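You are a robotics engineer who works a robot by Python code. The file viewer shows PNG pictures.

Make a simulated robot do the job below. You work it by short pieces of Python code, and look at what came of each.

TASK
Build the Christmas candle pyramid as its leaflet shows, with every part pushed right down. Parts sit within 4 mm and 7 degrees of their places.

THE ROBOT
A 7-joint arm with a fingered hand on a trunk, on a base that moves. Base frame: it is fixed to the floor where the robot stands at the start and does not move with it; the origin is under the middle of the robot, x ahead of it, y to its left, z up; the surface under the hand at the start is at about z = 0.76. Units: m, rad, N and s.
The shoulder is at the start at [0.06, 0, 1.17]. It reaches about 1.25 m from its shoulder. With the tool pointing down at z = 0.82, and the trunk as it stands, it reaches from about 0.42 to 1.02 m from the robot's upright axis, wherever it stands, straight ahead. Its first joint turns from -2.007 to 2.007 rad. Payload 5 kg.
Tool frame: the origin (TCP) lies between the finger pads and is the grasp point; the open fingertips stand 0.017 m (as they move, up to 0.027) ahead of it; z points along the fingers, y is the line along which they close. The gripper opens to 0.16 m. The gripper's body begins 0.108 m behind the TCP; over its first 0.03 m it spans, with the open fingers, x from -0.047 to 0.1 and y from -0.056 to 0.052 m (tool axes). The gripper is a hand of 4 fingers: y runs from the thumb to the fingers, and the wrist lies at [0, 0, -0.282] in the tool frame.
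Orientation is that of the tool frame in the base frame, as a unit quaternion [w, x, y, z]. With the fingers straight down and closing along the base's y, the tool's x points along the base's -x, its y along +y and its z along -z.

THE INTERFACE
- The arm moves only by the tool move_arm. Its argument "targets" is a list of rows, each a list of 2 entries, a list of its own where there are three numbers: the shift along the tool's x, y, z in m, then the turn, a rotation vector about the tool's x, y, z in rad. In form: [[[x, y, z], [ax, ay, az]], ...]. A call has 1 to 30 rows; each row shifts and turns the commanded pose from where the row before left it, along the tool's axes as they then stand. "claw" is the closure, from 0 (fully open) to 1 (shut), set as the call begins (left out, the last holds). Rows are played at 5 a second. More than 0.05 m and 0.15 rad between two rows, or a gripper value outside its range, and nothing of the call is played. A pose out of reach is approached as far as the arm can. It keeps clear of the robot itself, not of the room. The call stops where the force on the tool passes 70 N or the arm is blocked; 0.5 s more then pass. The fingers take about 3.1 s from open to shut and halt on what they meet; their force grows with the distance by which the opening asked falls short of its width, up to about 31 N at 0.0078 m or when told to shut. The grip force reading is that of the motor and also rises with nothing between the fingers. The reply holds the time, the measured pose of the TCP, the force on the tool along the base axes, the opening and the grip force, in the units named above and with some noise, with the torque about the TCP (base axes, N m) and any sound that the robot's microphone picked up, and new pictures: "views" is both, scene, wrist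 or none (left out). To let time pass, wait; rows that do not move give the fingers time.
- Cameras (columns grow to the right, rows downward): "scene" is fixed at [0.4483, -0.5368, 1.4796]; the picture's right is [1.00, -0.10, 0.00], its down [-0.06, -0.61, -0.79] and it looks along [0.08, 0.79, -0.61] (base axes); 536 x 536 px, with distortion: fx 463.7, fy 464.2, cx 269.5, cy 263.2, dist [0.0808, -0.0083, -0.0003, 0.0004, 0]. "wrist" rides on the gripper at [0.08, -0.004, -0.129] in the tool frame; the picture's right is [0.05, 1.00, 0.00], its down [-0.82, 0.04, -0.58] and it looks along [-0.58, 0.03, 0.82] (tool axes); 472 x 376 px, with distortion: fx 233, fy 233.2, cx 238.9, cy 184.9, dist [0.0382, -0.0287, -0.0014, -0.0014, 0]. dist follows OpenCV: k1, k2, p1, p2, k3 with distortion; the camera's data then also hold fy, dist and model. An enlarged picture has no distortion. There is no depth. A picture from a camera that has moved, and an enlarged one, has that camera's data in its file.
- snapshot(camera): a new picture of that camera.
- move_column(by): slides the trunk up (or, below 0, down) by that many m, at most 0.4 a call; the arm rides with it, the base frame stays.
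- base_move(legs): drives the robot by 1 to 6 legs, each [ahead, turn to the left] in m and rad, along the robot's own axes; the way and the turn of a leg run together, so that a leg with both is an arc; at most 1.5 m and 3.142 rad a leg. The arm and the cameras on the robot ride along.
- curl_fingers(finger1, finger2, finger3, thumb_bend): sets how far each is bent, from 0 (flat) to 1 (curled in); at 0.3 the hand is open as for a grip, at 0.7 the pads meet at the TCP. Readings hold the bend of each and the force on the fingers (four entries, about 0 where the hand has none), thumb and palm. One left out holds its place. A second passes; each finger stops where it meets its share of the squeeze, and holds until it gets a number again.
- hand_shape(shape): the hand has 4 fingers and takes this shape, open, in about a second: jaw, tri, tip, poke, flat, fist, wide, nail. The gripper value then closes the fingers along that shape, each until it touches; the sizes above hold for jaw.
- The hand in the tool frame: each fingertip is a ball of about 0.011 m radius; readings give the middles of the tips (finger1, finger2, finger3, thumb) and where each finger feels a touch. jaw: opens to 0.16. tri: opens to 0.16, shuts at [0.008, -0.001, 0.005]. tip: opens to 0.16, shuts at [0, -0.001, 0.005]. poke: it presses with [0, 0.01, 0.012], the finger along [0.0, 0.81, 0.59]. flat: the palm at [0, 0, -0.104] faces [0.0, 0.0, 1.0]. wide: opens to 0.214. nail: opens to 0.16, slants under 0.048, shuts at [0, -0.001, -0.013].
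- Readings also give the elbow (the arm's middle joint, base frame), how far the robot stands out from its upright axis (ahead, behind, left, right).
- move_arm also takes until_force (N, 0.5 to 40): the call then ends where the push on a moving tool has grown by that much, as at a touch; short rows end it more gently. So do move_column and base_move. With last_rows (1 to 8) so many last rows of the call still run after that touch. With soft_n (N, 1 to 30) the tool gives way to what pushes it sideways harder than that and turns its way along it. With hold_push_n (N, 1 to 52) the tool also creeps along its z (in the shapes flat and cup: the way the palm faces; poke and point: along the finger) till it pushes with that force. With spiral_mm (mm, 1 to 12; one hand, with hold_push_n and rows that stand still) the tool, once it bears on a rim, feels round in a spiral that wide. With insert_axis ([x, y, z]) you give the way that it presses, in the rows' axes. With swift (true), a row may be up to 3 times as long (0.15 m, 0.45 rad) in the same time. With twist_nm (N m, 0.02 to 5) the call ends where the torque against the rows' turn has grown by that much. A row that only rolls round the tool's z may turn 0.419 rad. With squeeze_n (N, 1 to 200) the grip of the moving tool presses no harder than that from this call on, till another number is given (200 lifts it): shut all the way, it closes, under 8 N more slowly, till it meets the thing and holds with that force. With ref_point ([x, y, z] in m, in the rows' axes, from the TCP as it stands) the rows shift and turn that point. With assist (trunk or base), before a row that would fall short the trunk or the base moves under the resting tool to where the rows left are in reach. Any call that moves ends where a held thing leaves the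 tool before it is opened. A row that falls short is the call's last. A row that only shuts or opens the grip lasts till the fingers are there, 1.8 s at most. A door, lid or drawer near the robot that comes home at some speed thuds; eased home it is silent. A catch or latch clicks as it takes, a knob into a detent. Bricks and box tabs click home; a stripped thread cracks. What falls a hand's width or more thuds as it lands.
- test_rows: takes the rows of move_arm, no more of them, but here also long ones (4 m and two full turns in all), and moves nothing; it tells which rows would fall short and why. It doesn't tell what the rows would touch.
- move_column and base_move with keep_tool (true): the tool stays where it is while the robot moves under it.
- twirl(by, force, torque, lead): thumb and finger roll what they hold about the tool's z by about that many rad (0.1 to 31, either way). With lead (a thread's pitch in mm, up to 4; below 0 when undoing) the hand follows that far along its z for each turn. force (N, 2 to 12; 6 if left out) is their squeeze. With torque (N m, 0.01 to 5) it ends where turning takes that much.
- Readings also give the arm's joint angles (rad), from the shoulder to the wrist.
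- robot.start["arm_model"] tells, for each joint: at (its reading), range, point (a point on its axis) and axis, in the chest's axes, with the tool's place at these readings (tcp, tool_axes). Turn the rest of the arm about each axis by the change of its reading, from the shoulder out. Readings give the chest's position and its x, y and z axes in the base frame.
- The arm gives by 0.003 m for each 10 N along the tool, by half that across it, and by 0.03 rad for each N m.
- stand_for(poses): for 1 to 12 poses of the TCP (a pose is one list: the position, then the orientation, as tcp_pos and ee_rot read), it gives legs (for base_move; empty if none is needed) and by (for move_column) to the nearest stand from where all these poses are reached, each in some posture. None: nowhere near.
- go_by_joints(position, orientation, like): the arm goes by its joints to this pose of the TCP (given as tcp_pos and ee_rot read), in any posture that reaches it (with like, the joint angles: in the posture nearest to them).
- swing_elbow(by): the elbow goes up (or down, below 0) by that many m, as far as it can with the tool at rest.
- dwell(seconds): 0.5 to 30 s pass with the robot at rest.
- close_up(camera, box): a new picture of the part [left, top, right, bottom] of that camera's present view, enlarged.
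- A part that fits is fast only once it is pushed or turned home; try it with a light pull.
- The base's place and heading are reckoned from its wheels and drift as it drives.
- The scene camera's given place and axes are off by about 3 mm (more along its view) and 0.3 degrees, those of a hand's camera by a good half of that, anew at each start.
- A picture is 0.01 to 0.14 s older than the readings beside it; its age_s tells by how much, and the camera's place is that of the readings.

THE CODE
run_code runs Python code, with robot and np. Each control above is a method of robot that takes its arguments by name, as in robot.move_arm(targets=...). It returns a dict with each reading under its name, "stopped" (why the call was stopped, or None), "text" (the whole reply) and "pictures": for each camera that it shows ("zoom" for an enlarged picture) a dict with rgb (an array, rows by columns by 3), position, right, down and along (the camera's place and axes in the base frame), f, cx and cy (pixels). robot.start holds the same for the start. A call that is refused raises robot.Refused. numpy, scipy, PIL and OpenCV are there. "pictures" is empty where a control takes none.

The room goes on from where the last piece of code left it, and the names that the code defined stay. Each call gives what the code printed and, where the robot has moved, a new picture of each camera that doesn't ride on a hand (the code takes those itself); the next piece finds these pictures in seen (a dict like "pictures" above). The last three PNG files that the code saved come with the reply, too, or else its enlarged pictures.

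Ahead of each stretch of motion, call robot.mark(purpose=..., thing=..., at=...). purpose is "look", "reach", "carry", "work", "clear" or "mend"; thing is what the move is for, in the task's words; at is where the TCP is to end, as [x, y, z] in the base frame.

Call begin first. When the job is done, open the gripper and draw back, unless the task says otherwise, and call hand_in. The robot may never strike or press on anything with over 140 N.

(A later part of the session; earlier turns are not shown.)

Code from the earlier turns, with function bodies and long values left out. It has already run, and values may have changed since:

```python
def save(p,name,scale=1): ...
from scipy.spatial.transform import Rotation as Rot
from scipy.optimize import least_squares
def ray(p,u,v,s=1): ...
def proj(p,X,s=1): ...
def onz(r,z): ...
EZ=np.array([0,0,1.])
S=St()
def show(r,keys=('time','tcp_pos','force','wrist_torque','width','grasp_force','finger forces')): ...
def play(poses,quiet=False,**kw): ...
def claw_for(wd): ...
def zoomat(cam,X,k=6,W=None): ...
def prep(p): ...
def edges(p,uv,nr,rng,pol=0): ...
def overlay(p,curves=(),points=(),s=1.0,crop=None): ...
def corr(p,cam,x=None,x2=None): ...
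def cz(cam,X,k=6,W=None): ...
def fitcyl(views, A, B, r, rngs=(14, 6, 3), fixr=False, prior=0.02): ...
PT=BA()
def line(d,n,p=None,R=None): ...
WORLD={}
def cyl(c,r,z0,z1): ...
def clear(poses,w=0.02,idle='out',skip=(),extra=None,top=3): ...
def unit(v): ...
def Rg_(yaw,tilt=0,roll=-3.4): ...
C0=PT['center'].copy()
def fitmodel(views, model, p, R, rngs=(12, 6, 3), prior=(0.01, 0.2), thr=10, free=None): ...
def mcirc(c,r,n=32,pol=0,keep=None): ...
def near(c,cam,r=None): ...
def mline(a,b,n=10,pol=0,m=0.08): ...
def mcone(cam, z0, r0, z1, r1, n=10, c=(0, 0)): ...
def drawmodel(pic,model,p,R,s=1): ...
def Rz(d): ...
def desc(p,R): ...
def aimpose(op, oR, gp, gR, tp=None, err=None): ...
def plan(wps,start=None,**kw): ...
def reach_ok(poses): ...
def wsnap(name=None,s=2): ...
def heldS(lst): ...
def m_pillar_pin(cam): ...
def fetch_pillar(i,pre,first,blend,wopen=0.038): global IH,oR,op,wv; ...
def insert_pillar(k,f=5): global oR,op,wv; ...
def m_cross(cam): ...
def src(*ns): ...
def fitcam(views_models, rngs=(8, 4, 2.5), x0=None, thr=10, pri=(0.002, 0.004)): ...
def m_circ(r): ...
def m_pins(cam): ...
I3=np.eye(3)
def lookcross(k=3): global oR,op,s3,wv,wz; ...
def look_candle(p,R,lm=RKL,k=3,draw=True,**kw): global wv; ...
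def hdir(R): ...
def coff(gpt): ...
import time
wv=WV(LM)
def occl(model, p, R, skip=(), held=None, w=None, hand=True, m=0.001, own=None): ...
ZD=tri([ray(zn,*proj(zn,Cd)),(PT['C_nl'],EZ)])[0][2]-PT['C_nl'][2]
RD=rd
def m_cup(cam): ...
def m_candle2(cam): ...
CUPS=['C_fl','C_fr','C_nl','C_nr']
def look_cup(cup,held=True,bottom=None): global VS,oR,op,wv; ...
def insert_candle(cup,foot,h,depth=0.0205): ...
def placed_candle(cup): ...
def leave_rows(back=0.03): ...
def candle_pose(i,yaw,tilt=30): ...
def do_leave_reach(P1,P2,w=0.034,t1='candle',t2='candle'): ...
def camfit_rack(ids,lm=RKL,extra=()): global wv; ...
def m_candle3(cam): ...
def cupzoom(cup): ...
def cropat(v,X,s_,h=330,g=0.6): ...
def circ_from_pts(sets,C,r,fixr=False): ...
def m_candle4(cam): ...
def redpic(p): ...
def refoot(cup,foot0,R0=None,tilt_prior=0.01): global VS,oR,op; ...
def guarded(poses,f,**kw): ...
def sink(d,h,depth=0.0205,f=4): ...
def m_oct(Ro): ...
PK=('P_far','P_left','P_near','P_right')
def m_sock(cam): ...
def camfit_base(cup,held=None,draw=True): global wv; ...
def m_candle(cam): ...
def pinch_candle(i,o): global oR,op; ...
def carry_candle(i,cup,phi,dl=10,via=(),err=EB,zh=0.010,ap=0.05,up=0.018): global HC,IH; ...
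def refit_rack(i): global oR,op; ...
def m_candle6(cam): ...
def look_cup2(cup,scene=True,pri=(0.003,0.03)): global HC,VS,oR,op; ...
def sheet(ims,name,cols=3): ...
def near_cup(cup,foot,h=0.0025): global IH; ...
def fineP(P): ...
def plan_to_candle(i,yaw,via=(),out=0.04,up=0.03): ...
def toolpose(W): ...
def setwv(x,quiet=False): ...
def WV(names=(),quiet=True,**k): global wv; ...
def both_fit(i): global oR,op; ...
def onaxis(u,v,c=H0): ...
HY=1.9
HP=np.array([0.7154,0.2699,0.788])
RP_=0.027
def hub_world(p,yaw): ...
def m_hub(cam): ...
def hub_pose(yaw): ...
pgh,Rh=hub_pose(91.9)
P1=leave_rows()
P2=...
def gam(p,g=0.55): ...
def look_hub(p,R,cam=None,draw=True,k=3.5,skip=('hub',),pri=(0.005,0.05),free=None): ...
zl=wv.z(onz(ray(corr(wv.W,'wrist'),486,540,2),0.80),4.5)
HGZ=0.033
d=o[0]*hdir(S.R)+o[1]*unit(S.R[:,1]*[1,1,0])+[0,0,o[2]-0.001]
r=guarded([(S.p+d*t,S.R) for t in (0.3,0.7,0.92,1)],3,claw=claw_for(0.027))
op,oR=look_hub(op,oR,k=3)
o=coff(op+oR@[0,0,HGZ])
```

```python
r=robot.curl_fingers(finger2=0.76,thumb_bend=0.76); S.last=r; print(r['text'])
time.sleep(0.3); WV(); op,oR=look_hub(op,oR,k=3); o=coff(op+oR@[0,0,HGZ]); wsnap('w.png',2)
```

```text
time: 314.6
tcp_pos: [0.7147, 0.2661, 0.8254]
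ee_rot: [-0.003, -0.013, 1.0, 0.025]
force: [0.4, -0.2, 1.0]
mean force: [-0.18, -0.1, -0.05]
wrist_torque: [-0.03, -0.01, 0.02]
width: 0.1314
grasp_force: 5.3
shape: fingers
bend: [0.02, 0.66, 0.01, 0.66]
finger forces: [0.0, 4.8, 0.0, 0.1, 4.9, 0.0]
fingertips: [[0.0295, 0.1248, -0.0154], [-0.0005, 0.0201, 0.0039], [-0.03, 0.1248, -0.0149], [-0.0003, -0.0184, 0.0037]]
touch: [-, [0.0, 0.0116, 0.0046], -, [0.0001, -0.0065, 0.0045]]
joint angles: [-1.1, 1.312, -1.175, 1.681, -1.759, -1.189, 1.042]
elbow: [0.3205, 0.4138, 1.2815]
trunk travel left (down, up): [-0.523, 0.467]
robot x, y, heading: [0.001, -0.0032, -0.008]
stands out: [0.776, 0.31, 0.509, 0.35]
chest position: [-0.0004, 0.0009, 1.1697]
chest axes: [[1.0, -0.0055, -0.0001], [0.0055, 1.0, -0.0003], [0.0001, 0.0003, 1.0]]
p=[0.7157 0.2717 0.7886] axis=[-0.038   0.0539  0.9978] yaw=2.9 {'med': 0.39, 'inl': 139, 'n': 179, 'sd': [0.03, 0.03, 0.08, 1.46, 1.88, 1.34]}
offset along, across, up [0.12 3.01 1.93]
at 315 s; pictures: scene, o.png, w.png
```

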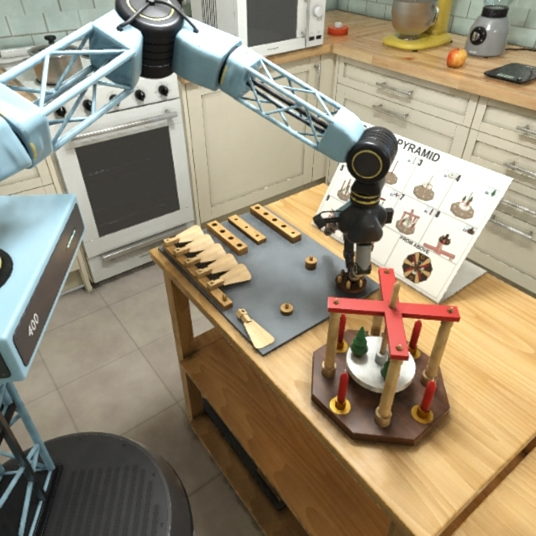

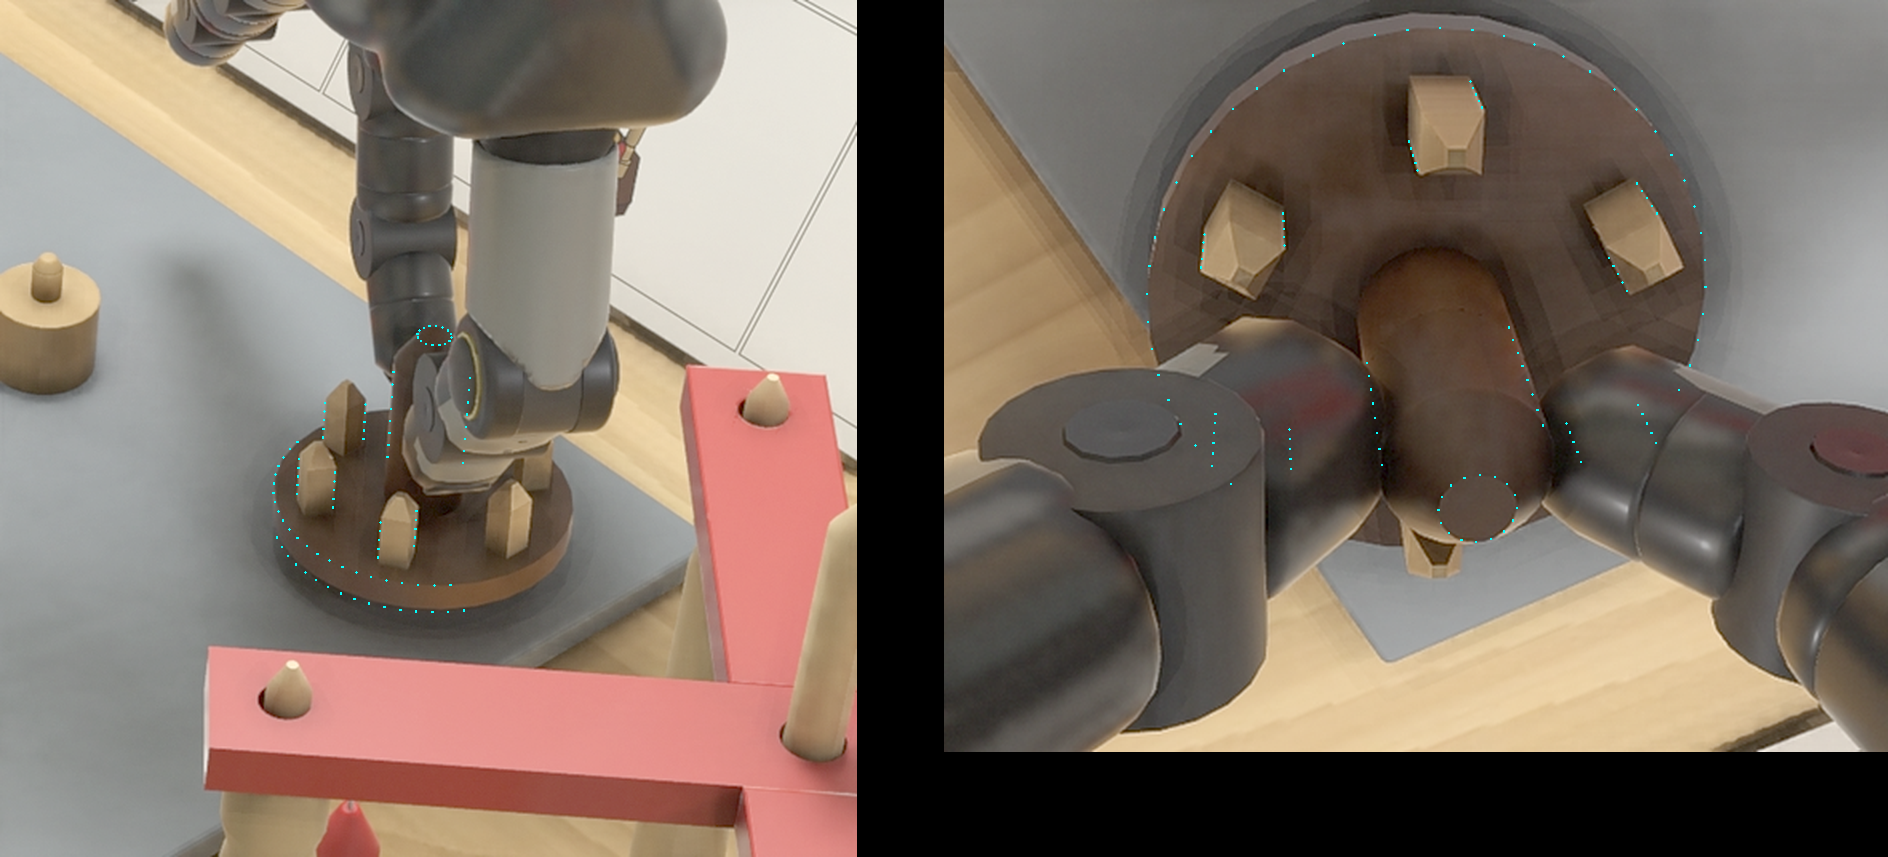

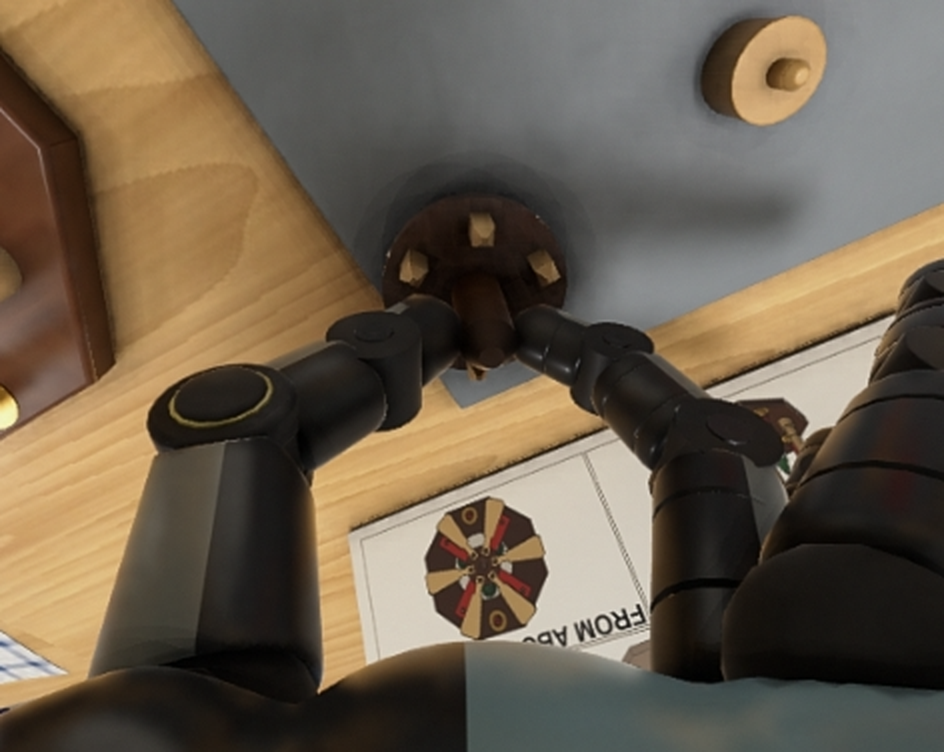

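```python
IH=[wv.R.T@(op-wv.p),wv.R.T@oR]
WORLD.pop('hub'); WORLD['hstand']=[cyl(HP,0.014,0.77,0.782),cyl(HP,0.005,0.78,0.80)]
def fw(r=None):
    t=(S.last if r is None else r)['fingertips']; return t[1][1]-t[3][1]-0.0205
HH=heldS([[0.028*np.cos(a),0.028*np.sin(a),-0.002,0.008] for a in np.radians(np.arange(0,360,30))]+[[0,0,-0.002,0.008]])
EB2=np.array([0.002,-0.0015,0.001])
gp,gR=aimpose(op,oR,[0.7008,0.0006,1.036],Rz(3.7),err=EB2)
p0=S.p.copy(); P0=[(p0+[0,0,z],S.R) for z in (0.003,0.009,0.018,0.030)]
P=P0+plan([(p0+[0,-0.01,0.10],S.R),(np.array([0.705,0.16,1.085]),gR),(gp+[0,0.03,0.006],gR),(gp,gR)],start=P0[-1],blend=0.07,v=0.04,v0=0.45)
print(len(P),clear(fineP(P[3:]),0.018,'out',extra=HH,top=5),reach_ok(P))
assert clear(fineP(P[4:]),0.018,'out',extra=HH,top=1)[0][0]>8
robot.mark(purpose='carry',thing='hub',at=(gp-[0,0,0.035]).tolist())
r=play(P,squeeze_n=18); assert not r['stopped']; time.sleep(0.35); print(r['fingertips'],r['joint angles'])
_occl=occl
def occl(model,p,R,w=None,**k): return _occl(model,p,R,w=fw() if w is None else w,**k)
WV(); wsnap('w.png',2); save(cz('scene',[0.7,0,1.02],5),'s.png',2)
```

```text
16 [(7.7, 'hstand', 'held', 0), (14.0, 'spindle', 'held', 36), (35.1, 'mat', 'held', 0), (41.3, 'table', 'held', 0), (62.0, 'cross', 'held', 19)] every row is in reach
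stopped: None | time=318.6 tcp_pos=[0.7008, -0.0049, 1.0733] force=[0.0, 0.0, -0.6] wrist_torque=[-0.03, 0.02, 0.0] width=0.1313 grasp_force=5.3 finger forces=[0.1, 5.0, 0.0, 0.0, 5.0, 0.1]
  rows 16 err mm [2.7082 0.1314 3.    ] mrad [-1.2498  3.6695 -2.7674]
   ['touch: [-, [-0.0011, 0.0115, 0.0044], -, [-0.0006, -0.0069, 0.0048]]', "joints allow a turn about the tool's z of: [2.443, -4.189]"]
[[0.0295, 0.1248, -0.0154], [-0.0005, 0.0201, 0.0039], [-0.03, 0.1248, -0.0149], [-0.0003, -0.0184, 0.0037]] [-0.819, 0.976, -1.401, 1.758, -2.105, -1.431, 0.702]
at 319 s; pictures: scene, w.png, s.png
```

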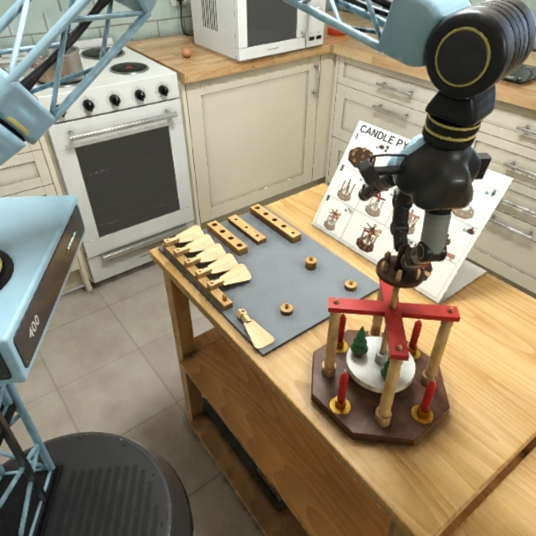

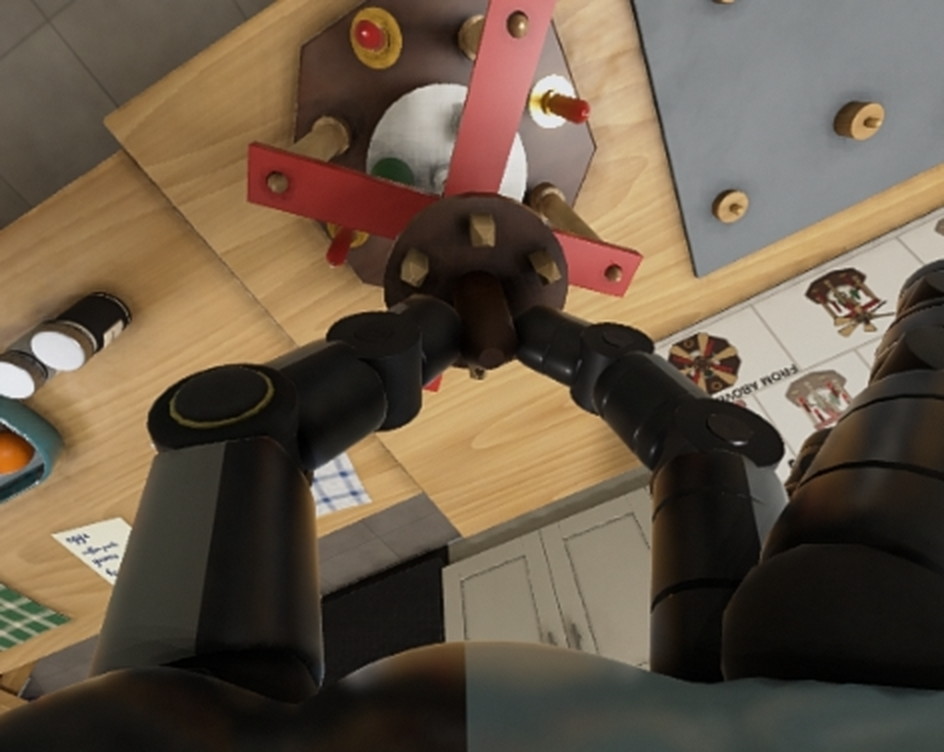

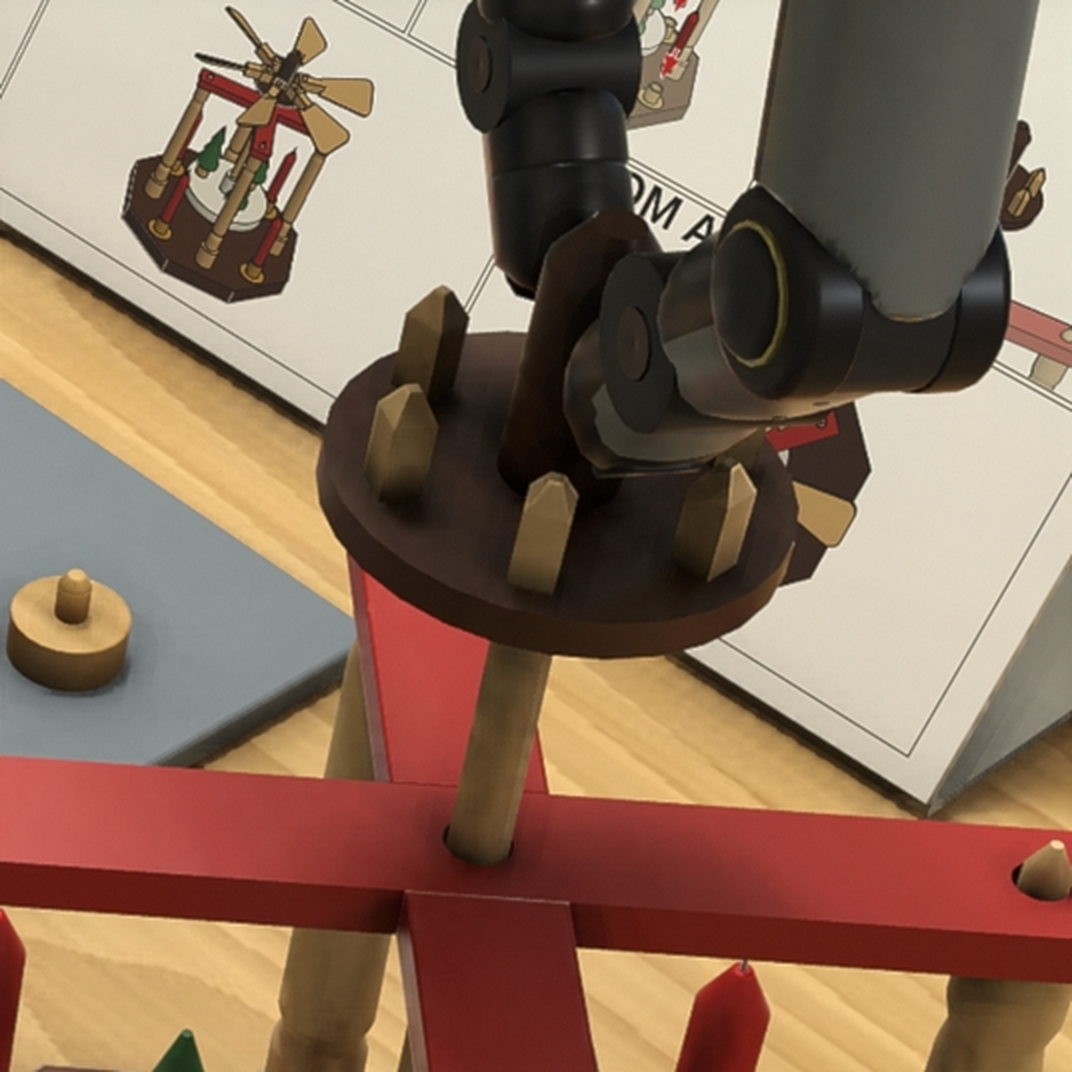

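```python
def m_cross2(cam):
    o=[]; hw,L=0.0125,0.102
    for a in (0,90,180,270):
        Q=Rz(a); o.append(mcirc(Q@[0.09,0,0],0.00455,20,keep=near(Q@[0.09,0,0],cam)))
        for A,B,n in [([0.015,hw,0],[L,hw,0],[0,1,0]),([0.015,-hw,0],[L,-hw,0],[0,-1,0]),([L,-hw,0],[L,hw,0],[1,0,0])]:
            A,B=Q@A,Q@B; cs=np.dot(unit(cam-(A+B)/2),Q@n); dz=np.array([0,0,-0.012])
            if cs<0 or cs>0.12: o.append(mline(A,B,12))
            if cs>0.12: o.append(mline(A+dz,B+dz,12))
    return o
XP=np.array([0.7007,0.0004,0.9618]); XR=Rz(78.7)
sx=cz('scene',XP,3); mm=occl(m_cross2,XP,XR,skip=('cross',)+tuple('pp'+k for k in PK),held=HH)
XP,XR,inf=fitmodel([sx],mm,XP,XR,rngs=(6,3,2),free=[1,1,0,0,0,1]); print(desc(XP,XR),inf)
def camfit_top(held=None,draw=True,extra=()):
    WV(); Wc=corr(wv.W,'wrist'); VM=[]
    def add(model,p,R,skip,c,k):
        u,v=proj(Wc,c)
        if not(0<u<472 and 0<v<320) or np.dot(c-Wc['position'],Wc['along'])<0.03: return
        m_=occl(model,p,R,skip=skip,held=held)
        if sum(len(x[0]) for x in m_(R.T@(Wc['position']-p)))>10: VM.append((zoomat('wrist',c,k,wv.W),m_,p,R))
    for a in (0,90,180,270): add(m_cross2,XP,XR,('cross',)+tuple('pp'+k for k in PK),XP+XR@Rz(a)@[0.065,0,0],3.2)
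    for k in CUPS: add(lambda cam:[mcirc([0,0,ZD],RD,40)],PT[k],I3,('sockets','base'),PT[k]+[0,0,-0.008],6)
    c=np.array([*C0[:2],0.8282]); add(lambda cam:[mcirc([0,0,0],0.06,90)],c,I3,('disc',),c,3)
    VM+=list(extra)
    x1,inf=fitcam(VM,rngs=(14,7,4,2.5),thr=8); print(inf,np.round(1000*x1,1)); setwv(x1)
    if draw: sheet([drawmodel(corr(v[0],'wrist',None,x1),*v[1:]) for v in VM],'c.png',4)
camfit_top(HH)
op=wv.p+wv.R@IH[0]; oR=wv.R@IH[1]; print('by grip',desc(op,oR))
op,oR=look_hub(op,oR,k=3); print('hole - axis',1000*(op+oR@[0,0,-0.0075]-[0.7007,0.0006,1.011]))
print(fitcyl([(cz('scene',[0.7,0,0.98],6),0.15,0.55)],[*XP[:2],0.962],[*XP[:2],1.011],0.005,rngs=(6,3,2),prior=0.001))
```

```text
p=[ 0.6998 -0.0011  0.9618] axis=[0. 0. 1.] yaw=78.7 {'med': 0.55, 'inl': 146, 'n': 185, 'sd': [0.06, 0.07, 4.0, 80.0, 80.0, 0.67]}
{'med': 0.54, 'inl': 172, 'n': 250} [-4.7 -0.7  1.3 -2.  -9.  -3.7]
true-cmd [ 2.7 -3.6  0.9] [8.2 3.8 1.8] picture-reading [-0.2 -0.7 -0.1]
by grip p=[ 0.7015 -0.0012  1.0359] axis=[-0.     -0.0085  1.    ] yaw=3.8
p=[ 0.6994 -0.0022  1.0397] axis=[ 0.0049 -0.002   1.    ] yaw=3.5 {'med': 0.56, 'inl': 119, 'n': 165, 'sd': [0.04, 0.04, 0.06, 1.17, 1.53, 1.5]}
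hole - axis [-1.3547 -2.8236 21.2189]
(array([ 0.7   , -0.0012,  0.962 ]), array([ 0.6999, -0.0012,  1.011 ]), np.float64(0.0049719588655052546), 0.14290400627439606, 0.9555555555555556)
at 319 s; pictures: c.png, o.png
```

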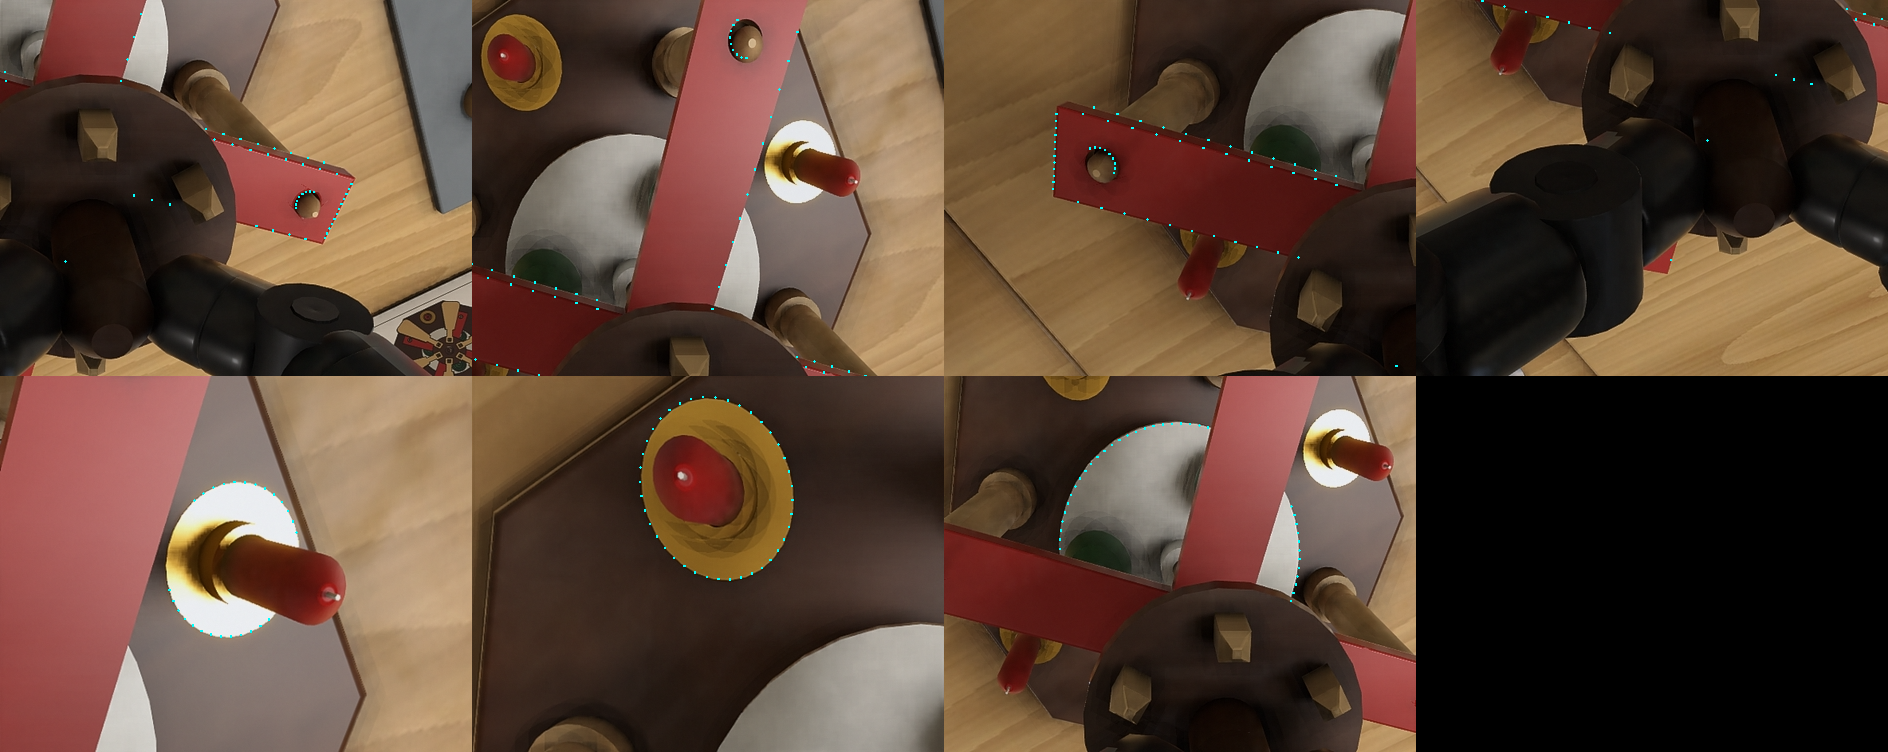

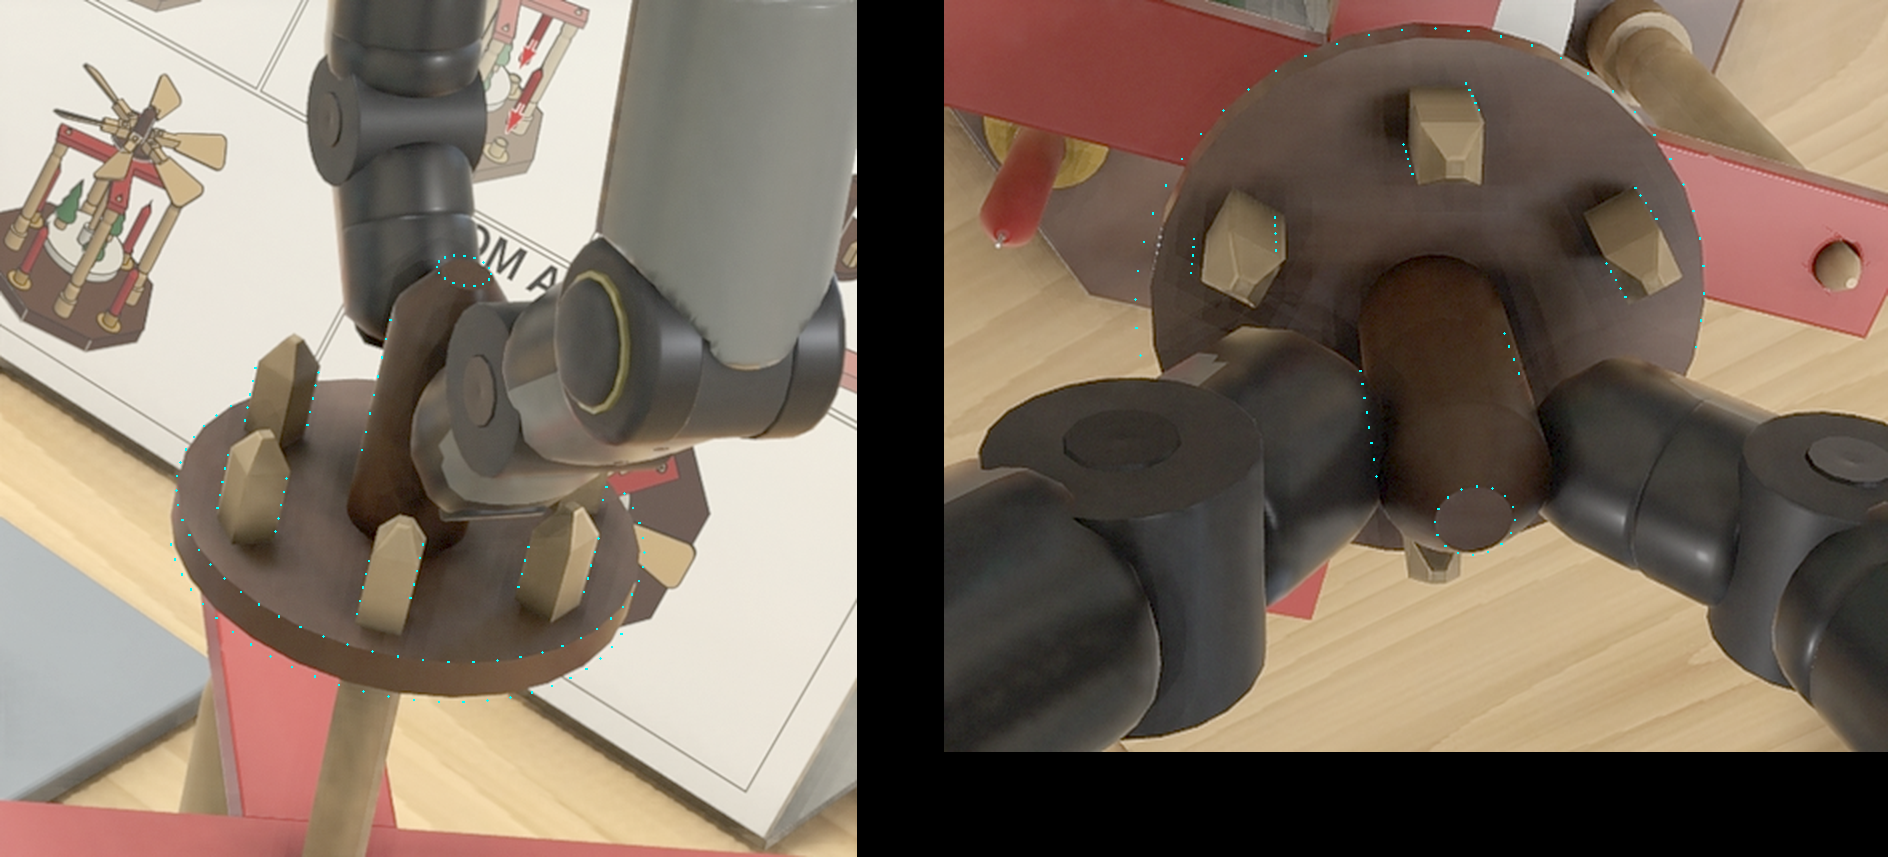

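```python
def bundle(B,obs,x0=None,rngs=(10,5,3,2),thr=7,pri=(0.0015,0.003),verbose=True):
    # B: name -> dict(p,R,sp,sr) (prior widths, 0 = fixed); obs: list of (cam,raw picture,name,model)
    x=np.zeros(6) if x0 is None else x0.copy(); names=[n for n in B if np.any(B[n]['sp']) or np.any(B[n]['sr'])]
    sd=np.concatenate([[pri[0]]*3,[pri[1]]*3]+[np.r_[np.ones(3)*B[n]['sp'],np.ones(3)*B[n]['sr']] for n in names]); fr=sd>0
    z=np.zeros(len(sd)); z[:6]=x
    def state(z):
        st={n:(np.array(B[n]['p'],float),B[n]['R']) for n in B}
        for i,n in enumerate(names): d=z[6+6*i:12+6*i]; st[n]=(st[n][0]+d[:3],Rot.from_rotvec(d[3:]).as_matrix()@st[n][1])
        return st
    cp=lambda cam,raw,z:corr(raw,cam,None,z[:6] if cam=='wrist' else None)
    cache={}
    for rng in rngs:
        st=state(z); data=[]
        for j,(cam,raw,n,model) in enumerate(obs):
            prep(raw); pic=cp(cam,raw,z); p,R=st[n]; Xs=[];Es=[];Ns=[]
            if j not in cache: cache[j]=model(R.T@(pic['position']-p))
            for X,T,pol in cache[j]:
                if len(X)<2: continue
                uv=proj(pic,p+X@R.T); tg=proj(pic,p+(X+1e-4*T)@R.T)-uv; nr=np.c_[tg[:,1],-tg[:,0]]/np.linalg.norm(tg,axis=1)[:,None]
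                t,wt=edges(pic,uv,nr,rng,pol); ok=wt>thr
                if ok.sum()>1: Xs.append(X[ok]); Es.append((uv+t[:,None]*nr)[ok]); Ns.append(nr[ok])
            if Xs: data.append((j,cam,raw,n,np.vstack(Xs),np.vstack(Es),np.vstack(Ns)))
        def parts(z):
            st=state(z); return [np.sum((proj(cp(cam,raw,z),st[n][0]+X@st[n][1].T)-E)*N,1) for j,cam,raw,n,X,E,N in data]
        def res(y):
            z2=np.zeros(len(sd)); z2[fr]=y*sd[fr]; return np.concatenate(parts(z2)+[y])
        s=least_squares(res,z[fr]/sd[fr],loss='cauchy',f_scale=max(0.6,rng/5)); z=np.zeros(len(sd)); z[fr]=s.x*sd[fr]
    st=state(z)
    if verbose:
        print('cam',np.round(1000*z[:6],1),'|',' '.join(f"{d[1][0]}:{d[3]} {int(np.sum(abs(e)<1))}/{len(e)}" for d,e in zip(data,parts(z))))
        for n in names: print('  ',n,desc(*st[n]))
    bundle.draw=lambda j,s_=1:overlay(cp(obs[j][0],obs[j][1],z),[st[obs[j][2]][0]+X@st[obs[j][2]][1].T for X,T,_ in cache[j] if len(X)>1],s=s_)
    return z[:6],st
def fixed(p,R=I3): return dict(p=np.array(p),R=R,sp=0,sr=0)
def seenw(c):
    Wc=corr(wv.W,'wrist'); u,v=proj(Wc,c); return 0<u<472 and 0<v<320 and np.dot(c-Wc['position'],Wc['along'])>0.03
def m_hub(cam):
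    h=unit(cam*[1,1,0]); s_=np.cross(EZ,h)
    o=[mcirc([0,0,0],0.0359,60,keep=lambda X:(X@h>0)|(abs(X@s_)>0.03))]+mcone(cam,0.008,0.009,0.038,0.009,8)+[mcirc([0,0,0.0465],0.004,16)]
    if cam[2]<1.5*np.linalg.norm(cam[:2]): o.append(mcirc([0,0,-0.007],0.0359,60,keep=lambda X:X@h>0.008))
    for k in range(6):
        Q=Rz(60*k); c=Q@[RP_,0,0]
        if c@h<0 and abs(c@s_)<0.015: continue
        cs=[c+Q@[a*0.0035,b*0.0035,0] for a in(-1,1) for b in(-1,1)]; n=np.cross(EZ,unit((cam-c)*[1,1,0])); t=[q@n for q in cs]
        for q in (cs[int(np.argmin(t))],cs[int(np.argmax(t))]): o.append(mline(q+[0,0,0.001],q+[0,0,0.0135],5))
    return o
XSK=('cross',)+tuple('pp'+k for k in PK)
def top_obs(held,B,obs,xfree=False):
    B['cross']=dict(p=XP,R=XR,sp=np.array([1,1,1])*0.001,sr=np.array([0,0,0.003])) if xfree else fixed(XP,XR)
    mm=occl(m_cross2,XP,XR,skip=XSK,held=held)
    if xfree: obs.append(('scene',zoomat('scene',XP,3),'cross',mm))
    for a in (0,90,180,270):
        c=XP+XR@Rz(a)@[0.065,0,0]
        if seenw(c): obs.append(('wrist',zoomat('wrist',c,3.2,wv.W),'cross',mm))
    for k in CUPS:
        if seenw(PT[k]): B[k]=fixed(PT[k]); obs.append(('wrist',zoomat('wrist',PT[k]-[0,0,0.012],6,wv.W),k,occl(lambda cam:[mcirc([0,0,ZD],RD,40)],PT[k],I3,skip=('sockets','base'),held=held)))
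    c=np.array([*C0[:2],0.8282])
    if seenw(c): B['disc']=dict(p=c,R=I3,sp=np.array([3,3,0])*1e-4,sr=0); obs.append(('wrist',zoomat('wrist',c,3,wv.W),'disc',occl(lambda cam:[mcirc([0,0,0],0.06,90)],c,I3,skip=('disc',),held=held)))
WV(); XP=np.array([0.7004,0.0,0.961])
HH2=heldS([[r_*np.cos(a),r_*np.sin(a),-0.002,0.008] for r_ in (0.0,0.012,0.021,0.029) for a in np.radians(np.arange(0,360,20))])
B={};obs=[]; top_obs(HH2,B,obs,True)
op=np.array([0.7005,-0.0005,1.038]); B['hub']=dict(p=op,R=oR,sp=0.003,sr=0.03); mm=occl(m_hub,op,oR,m=0.0005)
obs+=[('scene',gam(zoomat('scene',op+[0,0,0.015],6)),'hub',mm),('wrist',gam(zoomat('wrist',op+[0,0,0.015],3,wv.W)),'hub',mm)]
x1,st=bundle(B,obs,rngs=(14,8,4,2.5,2)); setwv(x1)
sheet([bundle.draw(0,1.5),bundle.draw(len(obs)-2,1.5),bundle.draw(len(obs)-1,1.7),bundle.draw(2,1.7)],'o.png',2)
```

```text
cam [-2.2 -0.8  0.4 -0.8 -4.  -0.9] | s:cross 115/188 w:cross 27/42 w:cross 19/34 w:cross 43/54 w:cross 10/15 w:C_fl 33/33 w:C_nl 40/40 w:C_nr 10/10 w:disc 37/37 s:hub 110/117 w:hub 70/79
   cross p=[ 0.6998 -0.0007  0.9617] axis=[0. 0. 1.] yaw=78.8
   disc p=[0.7002 0.0003 0.8282] axis=[0. 0. 1.] yaw=0.0
   hub p=[0.7004 0.0004 1.0377] axis=[ 0.0162 -0.0119  0.9998] yaw=3.7
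true-cmd [ 2.2 -2.1  1.9] [2.6 2.2 1.2] picture-reading [-0.2 -0.7 -0.1]
at 319 s; pictures: o.png
```

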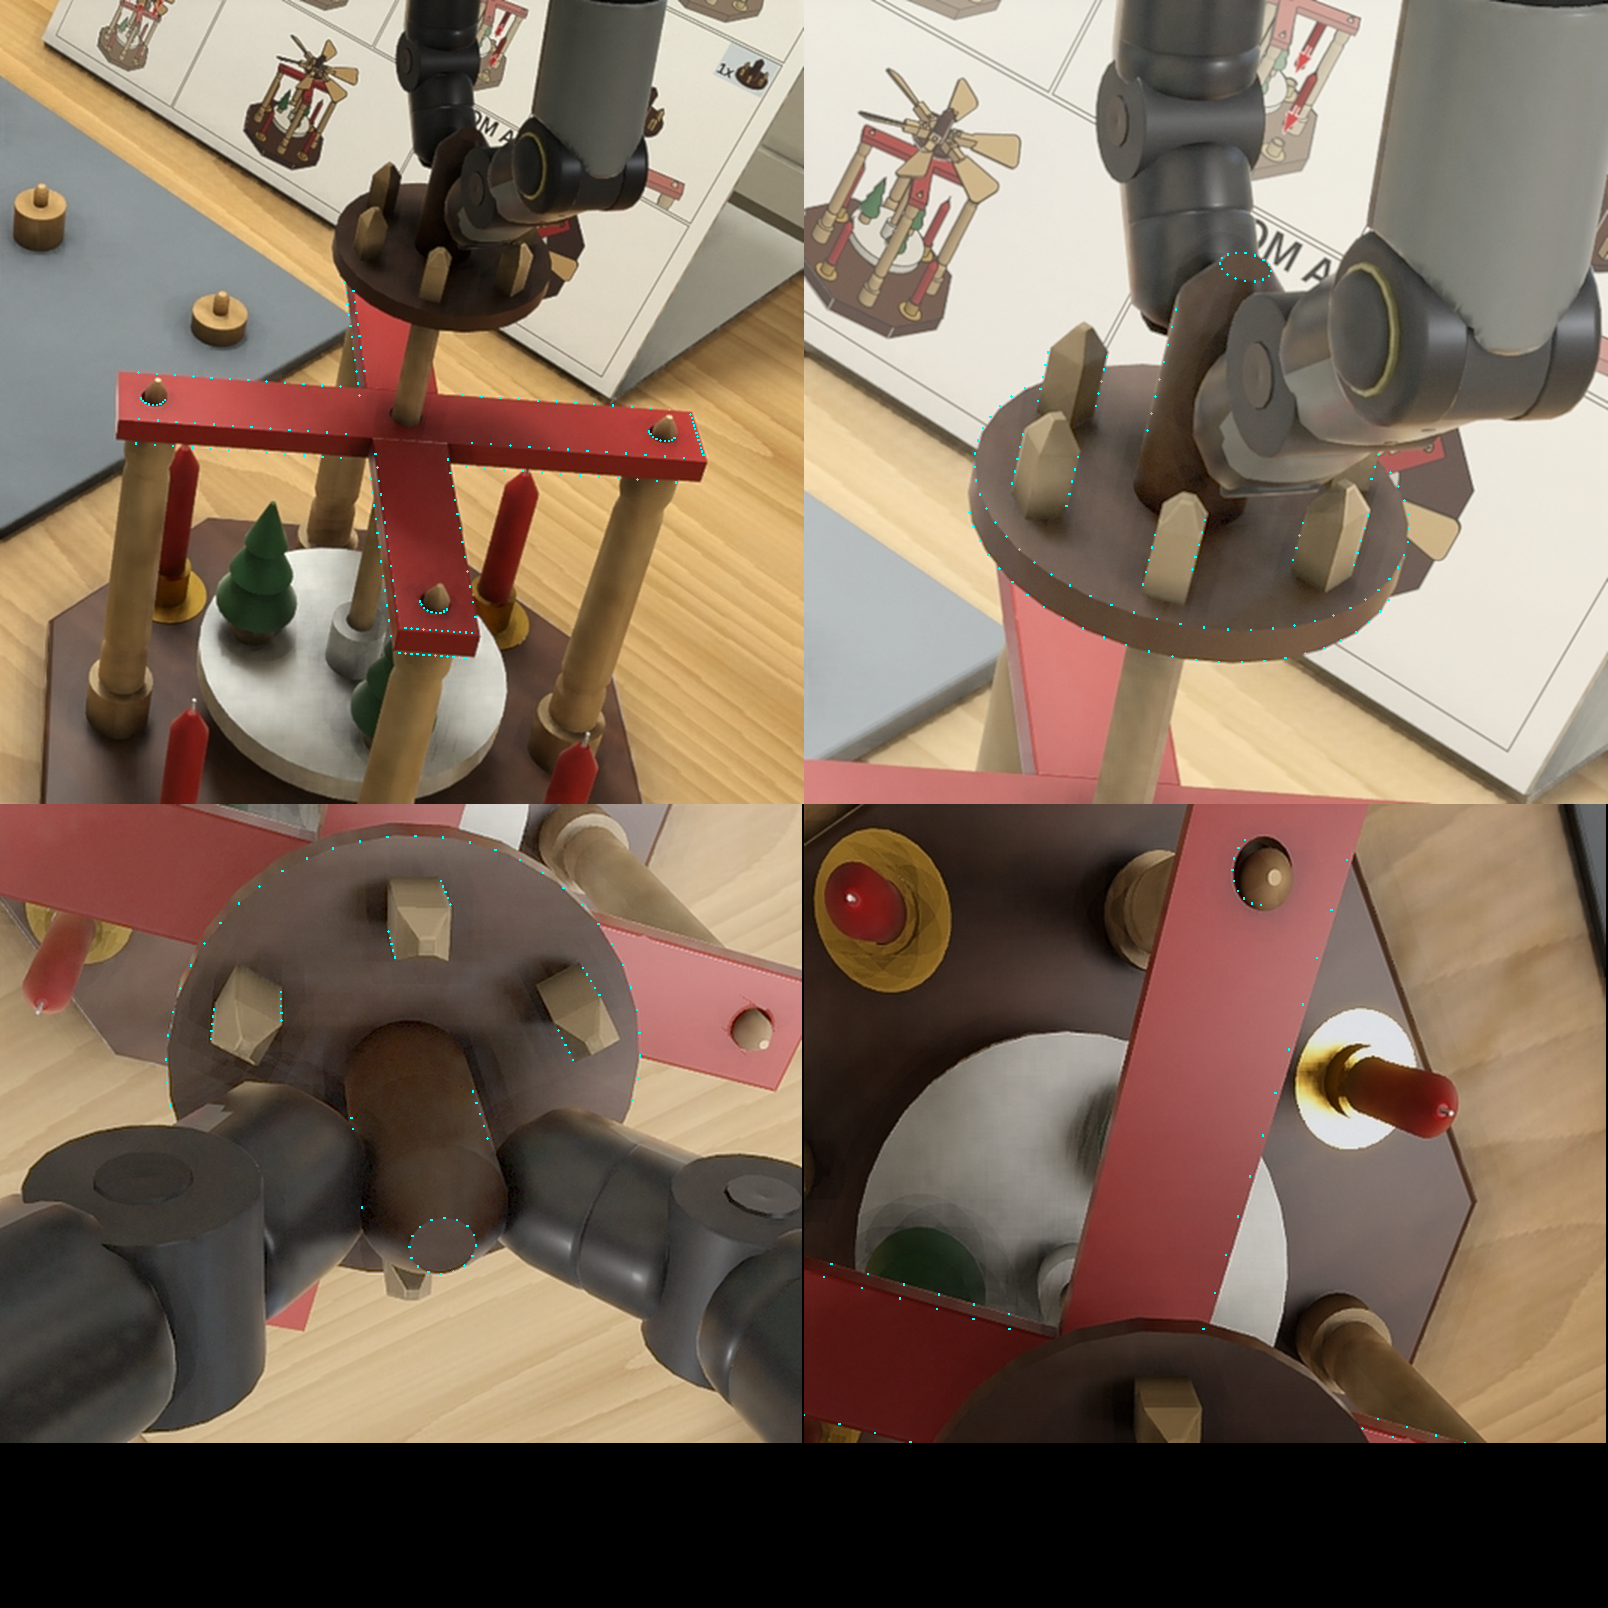

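```python
op,oR=st['hub']; XP,XR=st['cross']; IH=[wv.R.T@(op-wv.p),wv.R.T@oR]
r=robot.curl_fingers(finger2=0.77,thumb_bend=0.77); S.last=r; show(r); print(r['touch'],r['fingertips'])
WV(); setwv(x1); op,oR=look_hub(op,oR,k=3,draw=False); IH=[wv.R.T@(op-wv.p),wv.R.T@oR]
if r['finger forces'][1]>4 and np.linalg.norm(op-st['hub'][0])<0.003:
    g,gR=aimpose(op,oR,[0.7001,-0.0004,1.026],Rz(3.7)); S.e=wv.err.copy()
    zs_=[0.004,0.008,0.011,0.014,0.017]+list(np.arange(0.020,0.048,0.003))
    r=guarded([((S.p+g)/2,gR),(g,gR)]+[(g-[0,0,z],gR) for z in zs_],3.5); time.sleep(0.3)
def look_top_hub(held):
    global op,oR,x1,st
    WV(); op=wv.p+wv.R@IH[0]; oR=wv.R@IH[1]; B={};obs=[]; top_obs(held,B,obs,True)
    B['hub']=dict(p=op,R=oR,sp=0.003,sr=0.03); mm=occl(m_hub,op,oR,m=0.0005,skip=('spindle',))
    obs+=[('scene',gam(zoomat('scene',op+[0,0,0.005],6)),'hub',mm),('wrist',gam(zoomat('wrist',op+[0,0,0.015],3,wv.W)),'hub',mm)]
    x1,st=bundle(B,obs,rngs=(20,12,8,4,2.5,2)); setwv(x1); op,oR=st['hub']
    sheet([bundle.draw(len(obs)-2,1.5),bundle.draw(len(obs)-1,1.7)],'o.png',2)
look_top_hub(HH2)
```

```text
stopped: None | time=319.5 tcp_pos=[0.701, -0.0051, 1.0737] force=[0.1, 0.2, -0.3] wrist_torque=[-0.02, 0.01, -0.02] width=0.1277 grasp_force=9.2 finger forces=[0.0, 9.4, 0.0, 0.1, 9.4, 0.1]
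[None, [0.0002, 0.0146, 0.0041], None, [-0.0005, -0.0048, 0.0039]] [[0.0295, 0.1248, -0.0154], [0.0002, 0.0227, 0.0062], [-0.03, 0.1248, -0.0149], [-0.0001, -0.0145, 0.0023]]
true-cmd [ 2.7 -1.6  1.2] [1.5 2.3 0.9] picture-reading [ 0.2  0.1 -1.2]
p=[0.7008 0.0022 1.0378] axis=[0.0115 0.0452 0.9989] yaw=4.2 {'med': 0.27, 'inl': 173, 'n': 199, 'sd': [0.03, 0.03, 0.05, 1.2, 1.39, 1.08]}
stopped: stopped in row 14: the force on the tool changed by as much as was asked; the commanded pose now lies on the row's line, as far along as the tool got | time=323.0 tcp_pos=[0.6994, -0.0094, 1.0279] force=[-0.5, 0.5, 0.3] wrist_torque=[0.02, -0.01, 0.02] width=0.1273 grasp_force=8.9 finger forces=[0.1, 9.7, 0.0, 0.1, 9.7, 0.1]
  rows 17 err mm [ 2.4636 -0.2343 16.5959] mrad [-6.2456  8.8132 -1.139 ]
   ['touch: [-, [0.0, 0.0146, 0.0052], -, [-0.0001, -0.0042, 0.0031]]', "joints allow a turn about the tool's z of: [2.443, -4.189]", "stopped in row 14: the force on the tool changed by as much as was asked; the commanded pose now lies on the row's line, as far along as the tool got"]
  cmd now [ 0.6981 -0.0051  1.0239] t -1.12
cam [-0.9  0.2 -1.3 -1.7 -3.1 -1.2] | s:cross 116/185 w:cross 28/46 w:cross 23/36 w:cross 40/45 w:cross 16/23 w:C_fl 14/14 w:C_nl 36/36 w:disc 33/33 s:hub 96/99 w:hub 64/72
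   cross p=[ 0.6999 -0.0007  0.9616] axis=[0. 0. 1.] yaw=78.8
   disc p=[0.7002 0.0003 0.8282] axis=[0. 0. 1.] yaw=0.0
   hub p=[0.6993 0.0002 0.9939] axis=[ 0.0102 -0.005   0.9999] yaw=4.1
true-cmd [ 2.1 -1.6  4.1] [-2.2  6.1  0.5] picture-reading [ 0.4 -0.7 -1.4]
at 323 s; pictures: scene, o.png
```

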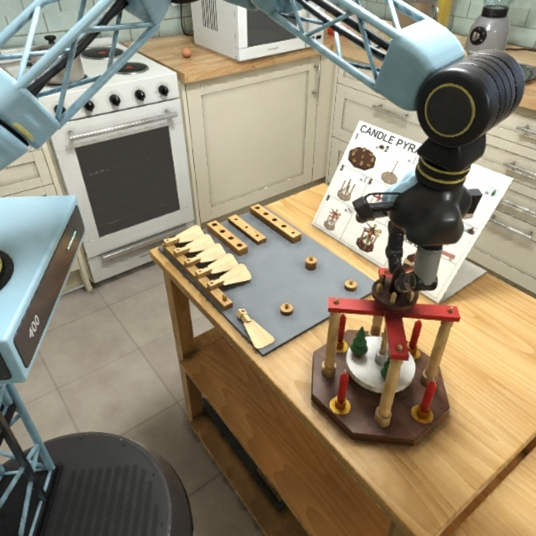

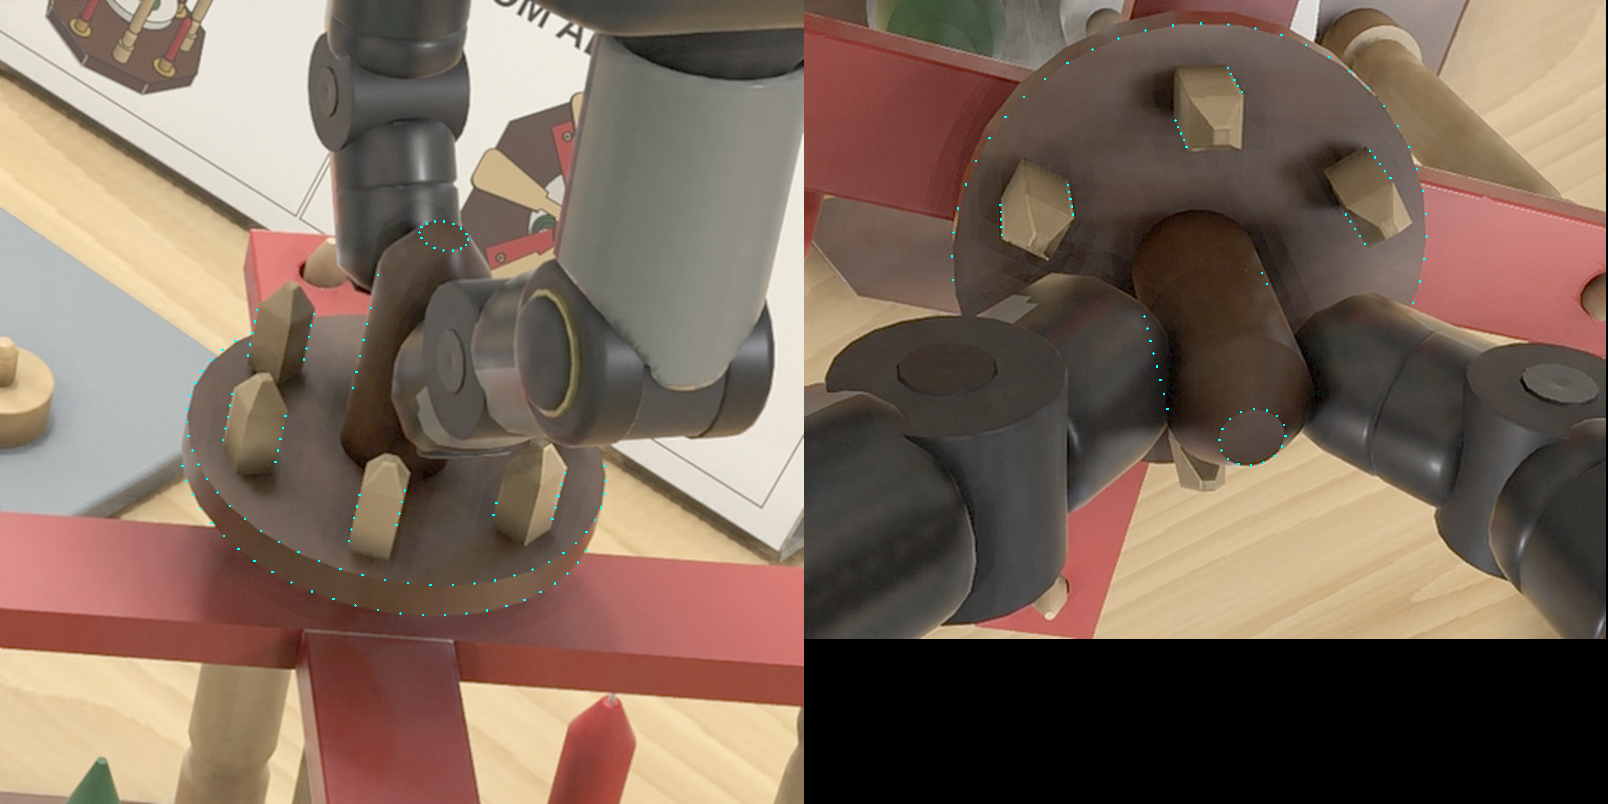

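```python
robot.mark(purpose='work',thing='hub',at=(S.p+[0,0,-0.003]).tolist())
IH=[wv.R.T@(op-wv.p),wv.R.T@oR]
r=play(line([0,0,-0.003],3)+[(S.p+[0,0,-0.003],S.R)]); time.sleep(0.2)
look_top_hub(HH2)
```

```text
stopped: None | time=323.9 tcp_pos=[0.6995, -0.0093, 1.0274] force=[-0.4, 1.0, 5.1] wrist_torque=[0.04, -0.01, -0.04] width=0.127 grasp_force=10.4 finger forces=[0.1, 10.1, 0.0, 0.0, 10.1, 0.1]
  rows 4 err mm [ 2.5631 -0.1338  7.0959] mrad [-6.2007  6.8191 -1.2871]
   ['touch: [-, [-0.0001, 0.015, 0.0047], -, [0.0001, -0.0027, 0.0027]]', "joints allow a turn about the tool's z of: [2.443, -4.189]"]
cam [-1.8 -1.9  0.2 -0.9 -4.9 -1.3] | s:cross 117/186 w:cross 33/46 w:cross 17/39 w:cross 42/46 w:cross 18/24 w:C_fl 15/15 w:C_nl 34/34 w:disc 34/35 s:hub 94/98 w:hub 65/73
   cross p=[ 0.6997 -0.0007  0.9617] axis=[0. 0. 1.] yaw=78.8
   disc p=[0.7001 0.0004 0.8282] axis=[0. 0. 1.] yaw=0.0
   hub p=[0.6993 0.0001 0.994 ] axis=[ 0.0093 -0.0056  0.9999] yaw=4.1
true-cmd [ 2.2 -1.7  6.6] [-0.8  4.7  0.9] picture-reading [ 1.1 -0.7  0.9]
at 324 s; pictures: scene, o.png
```

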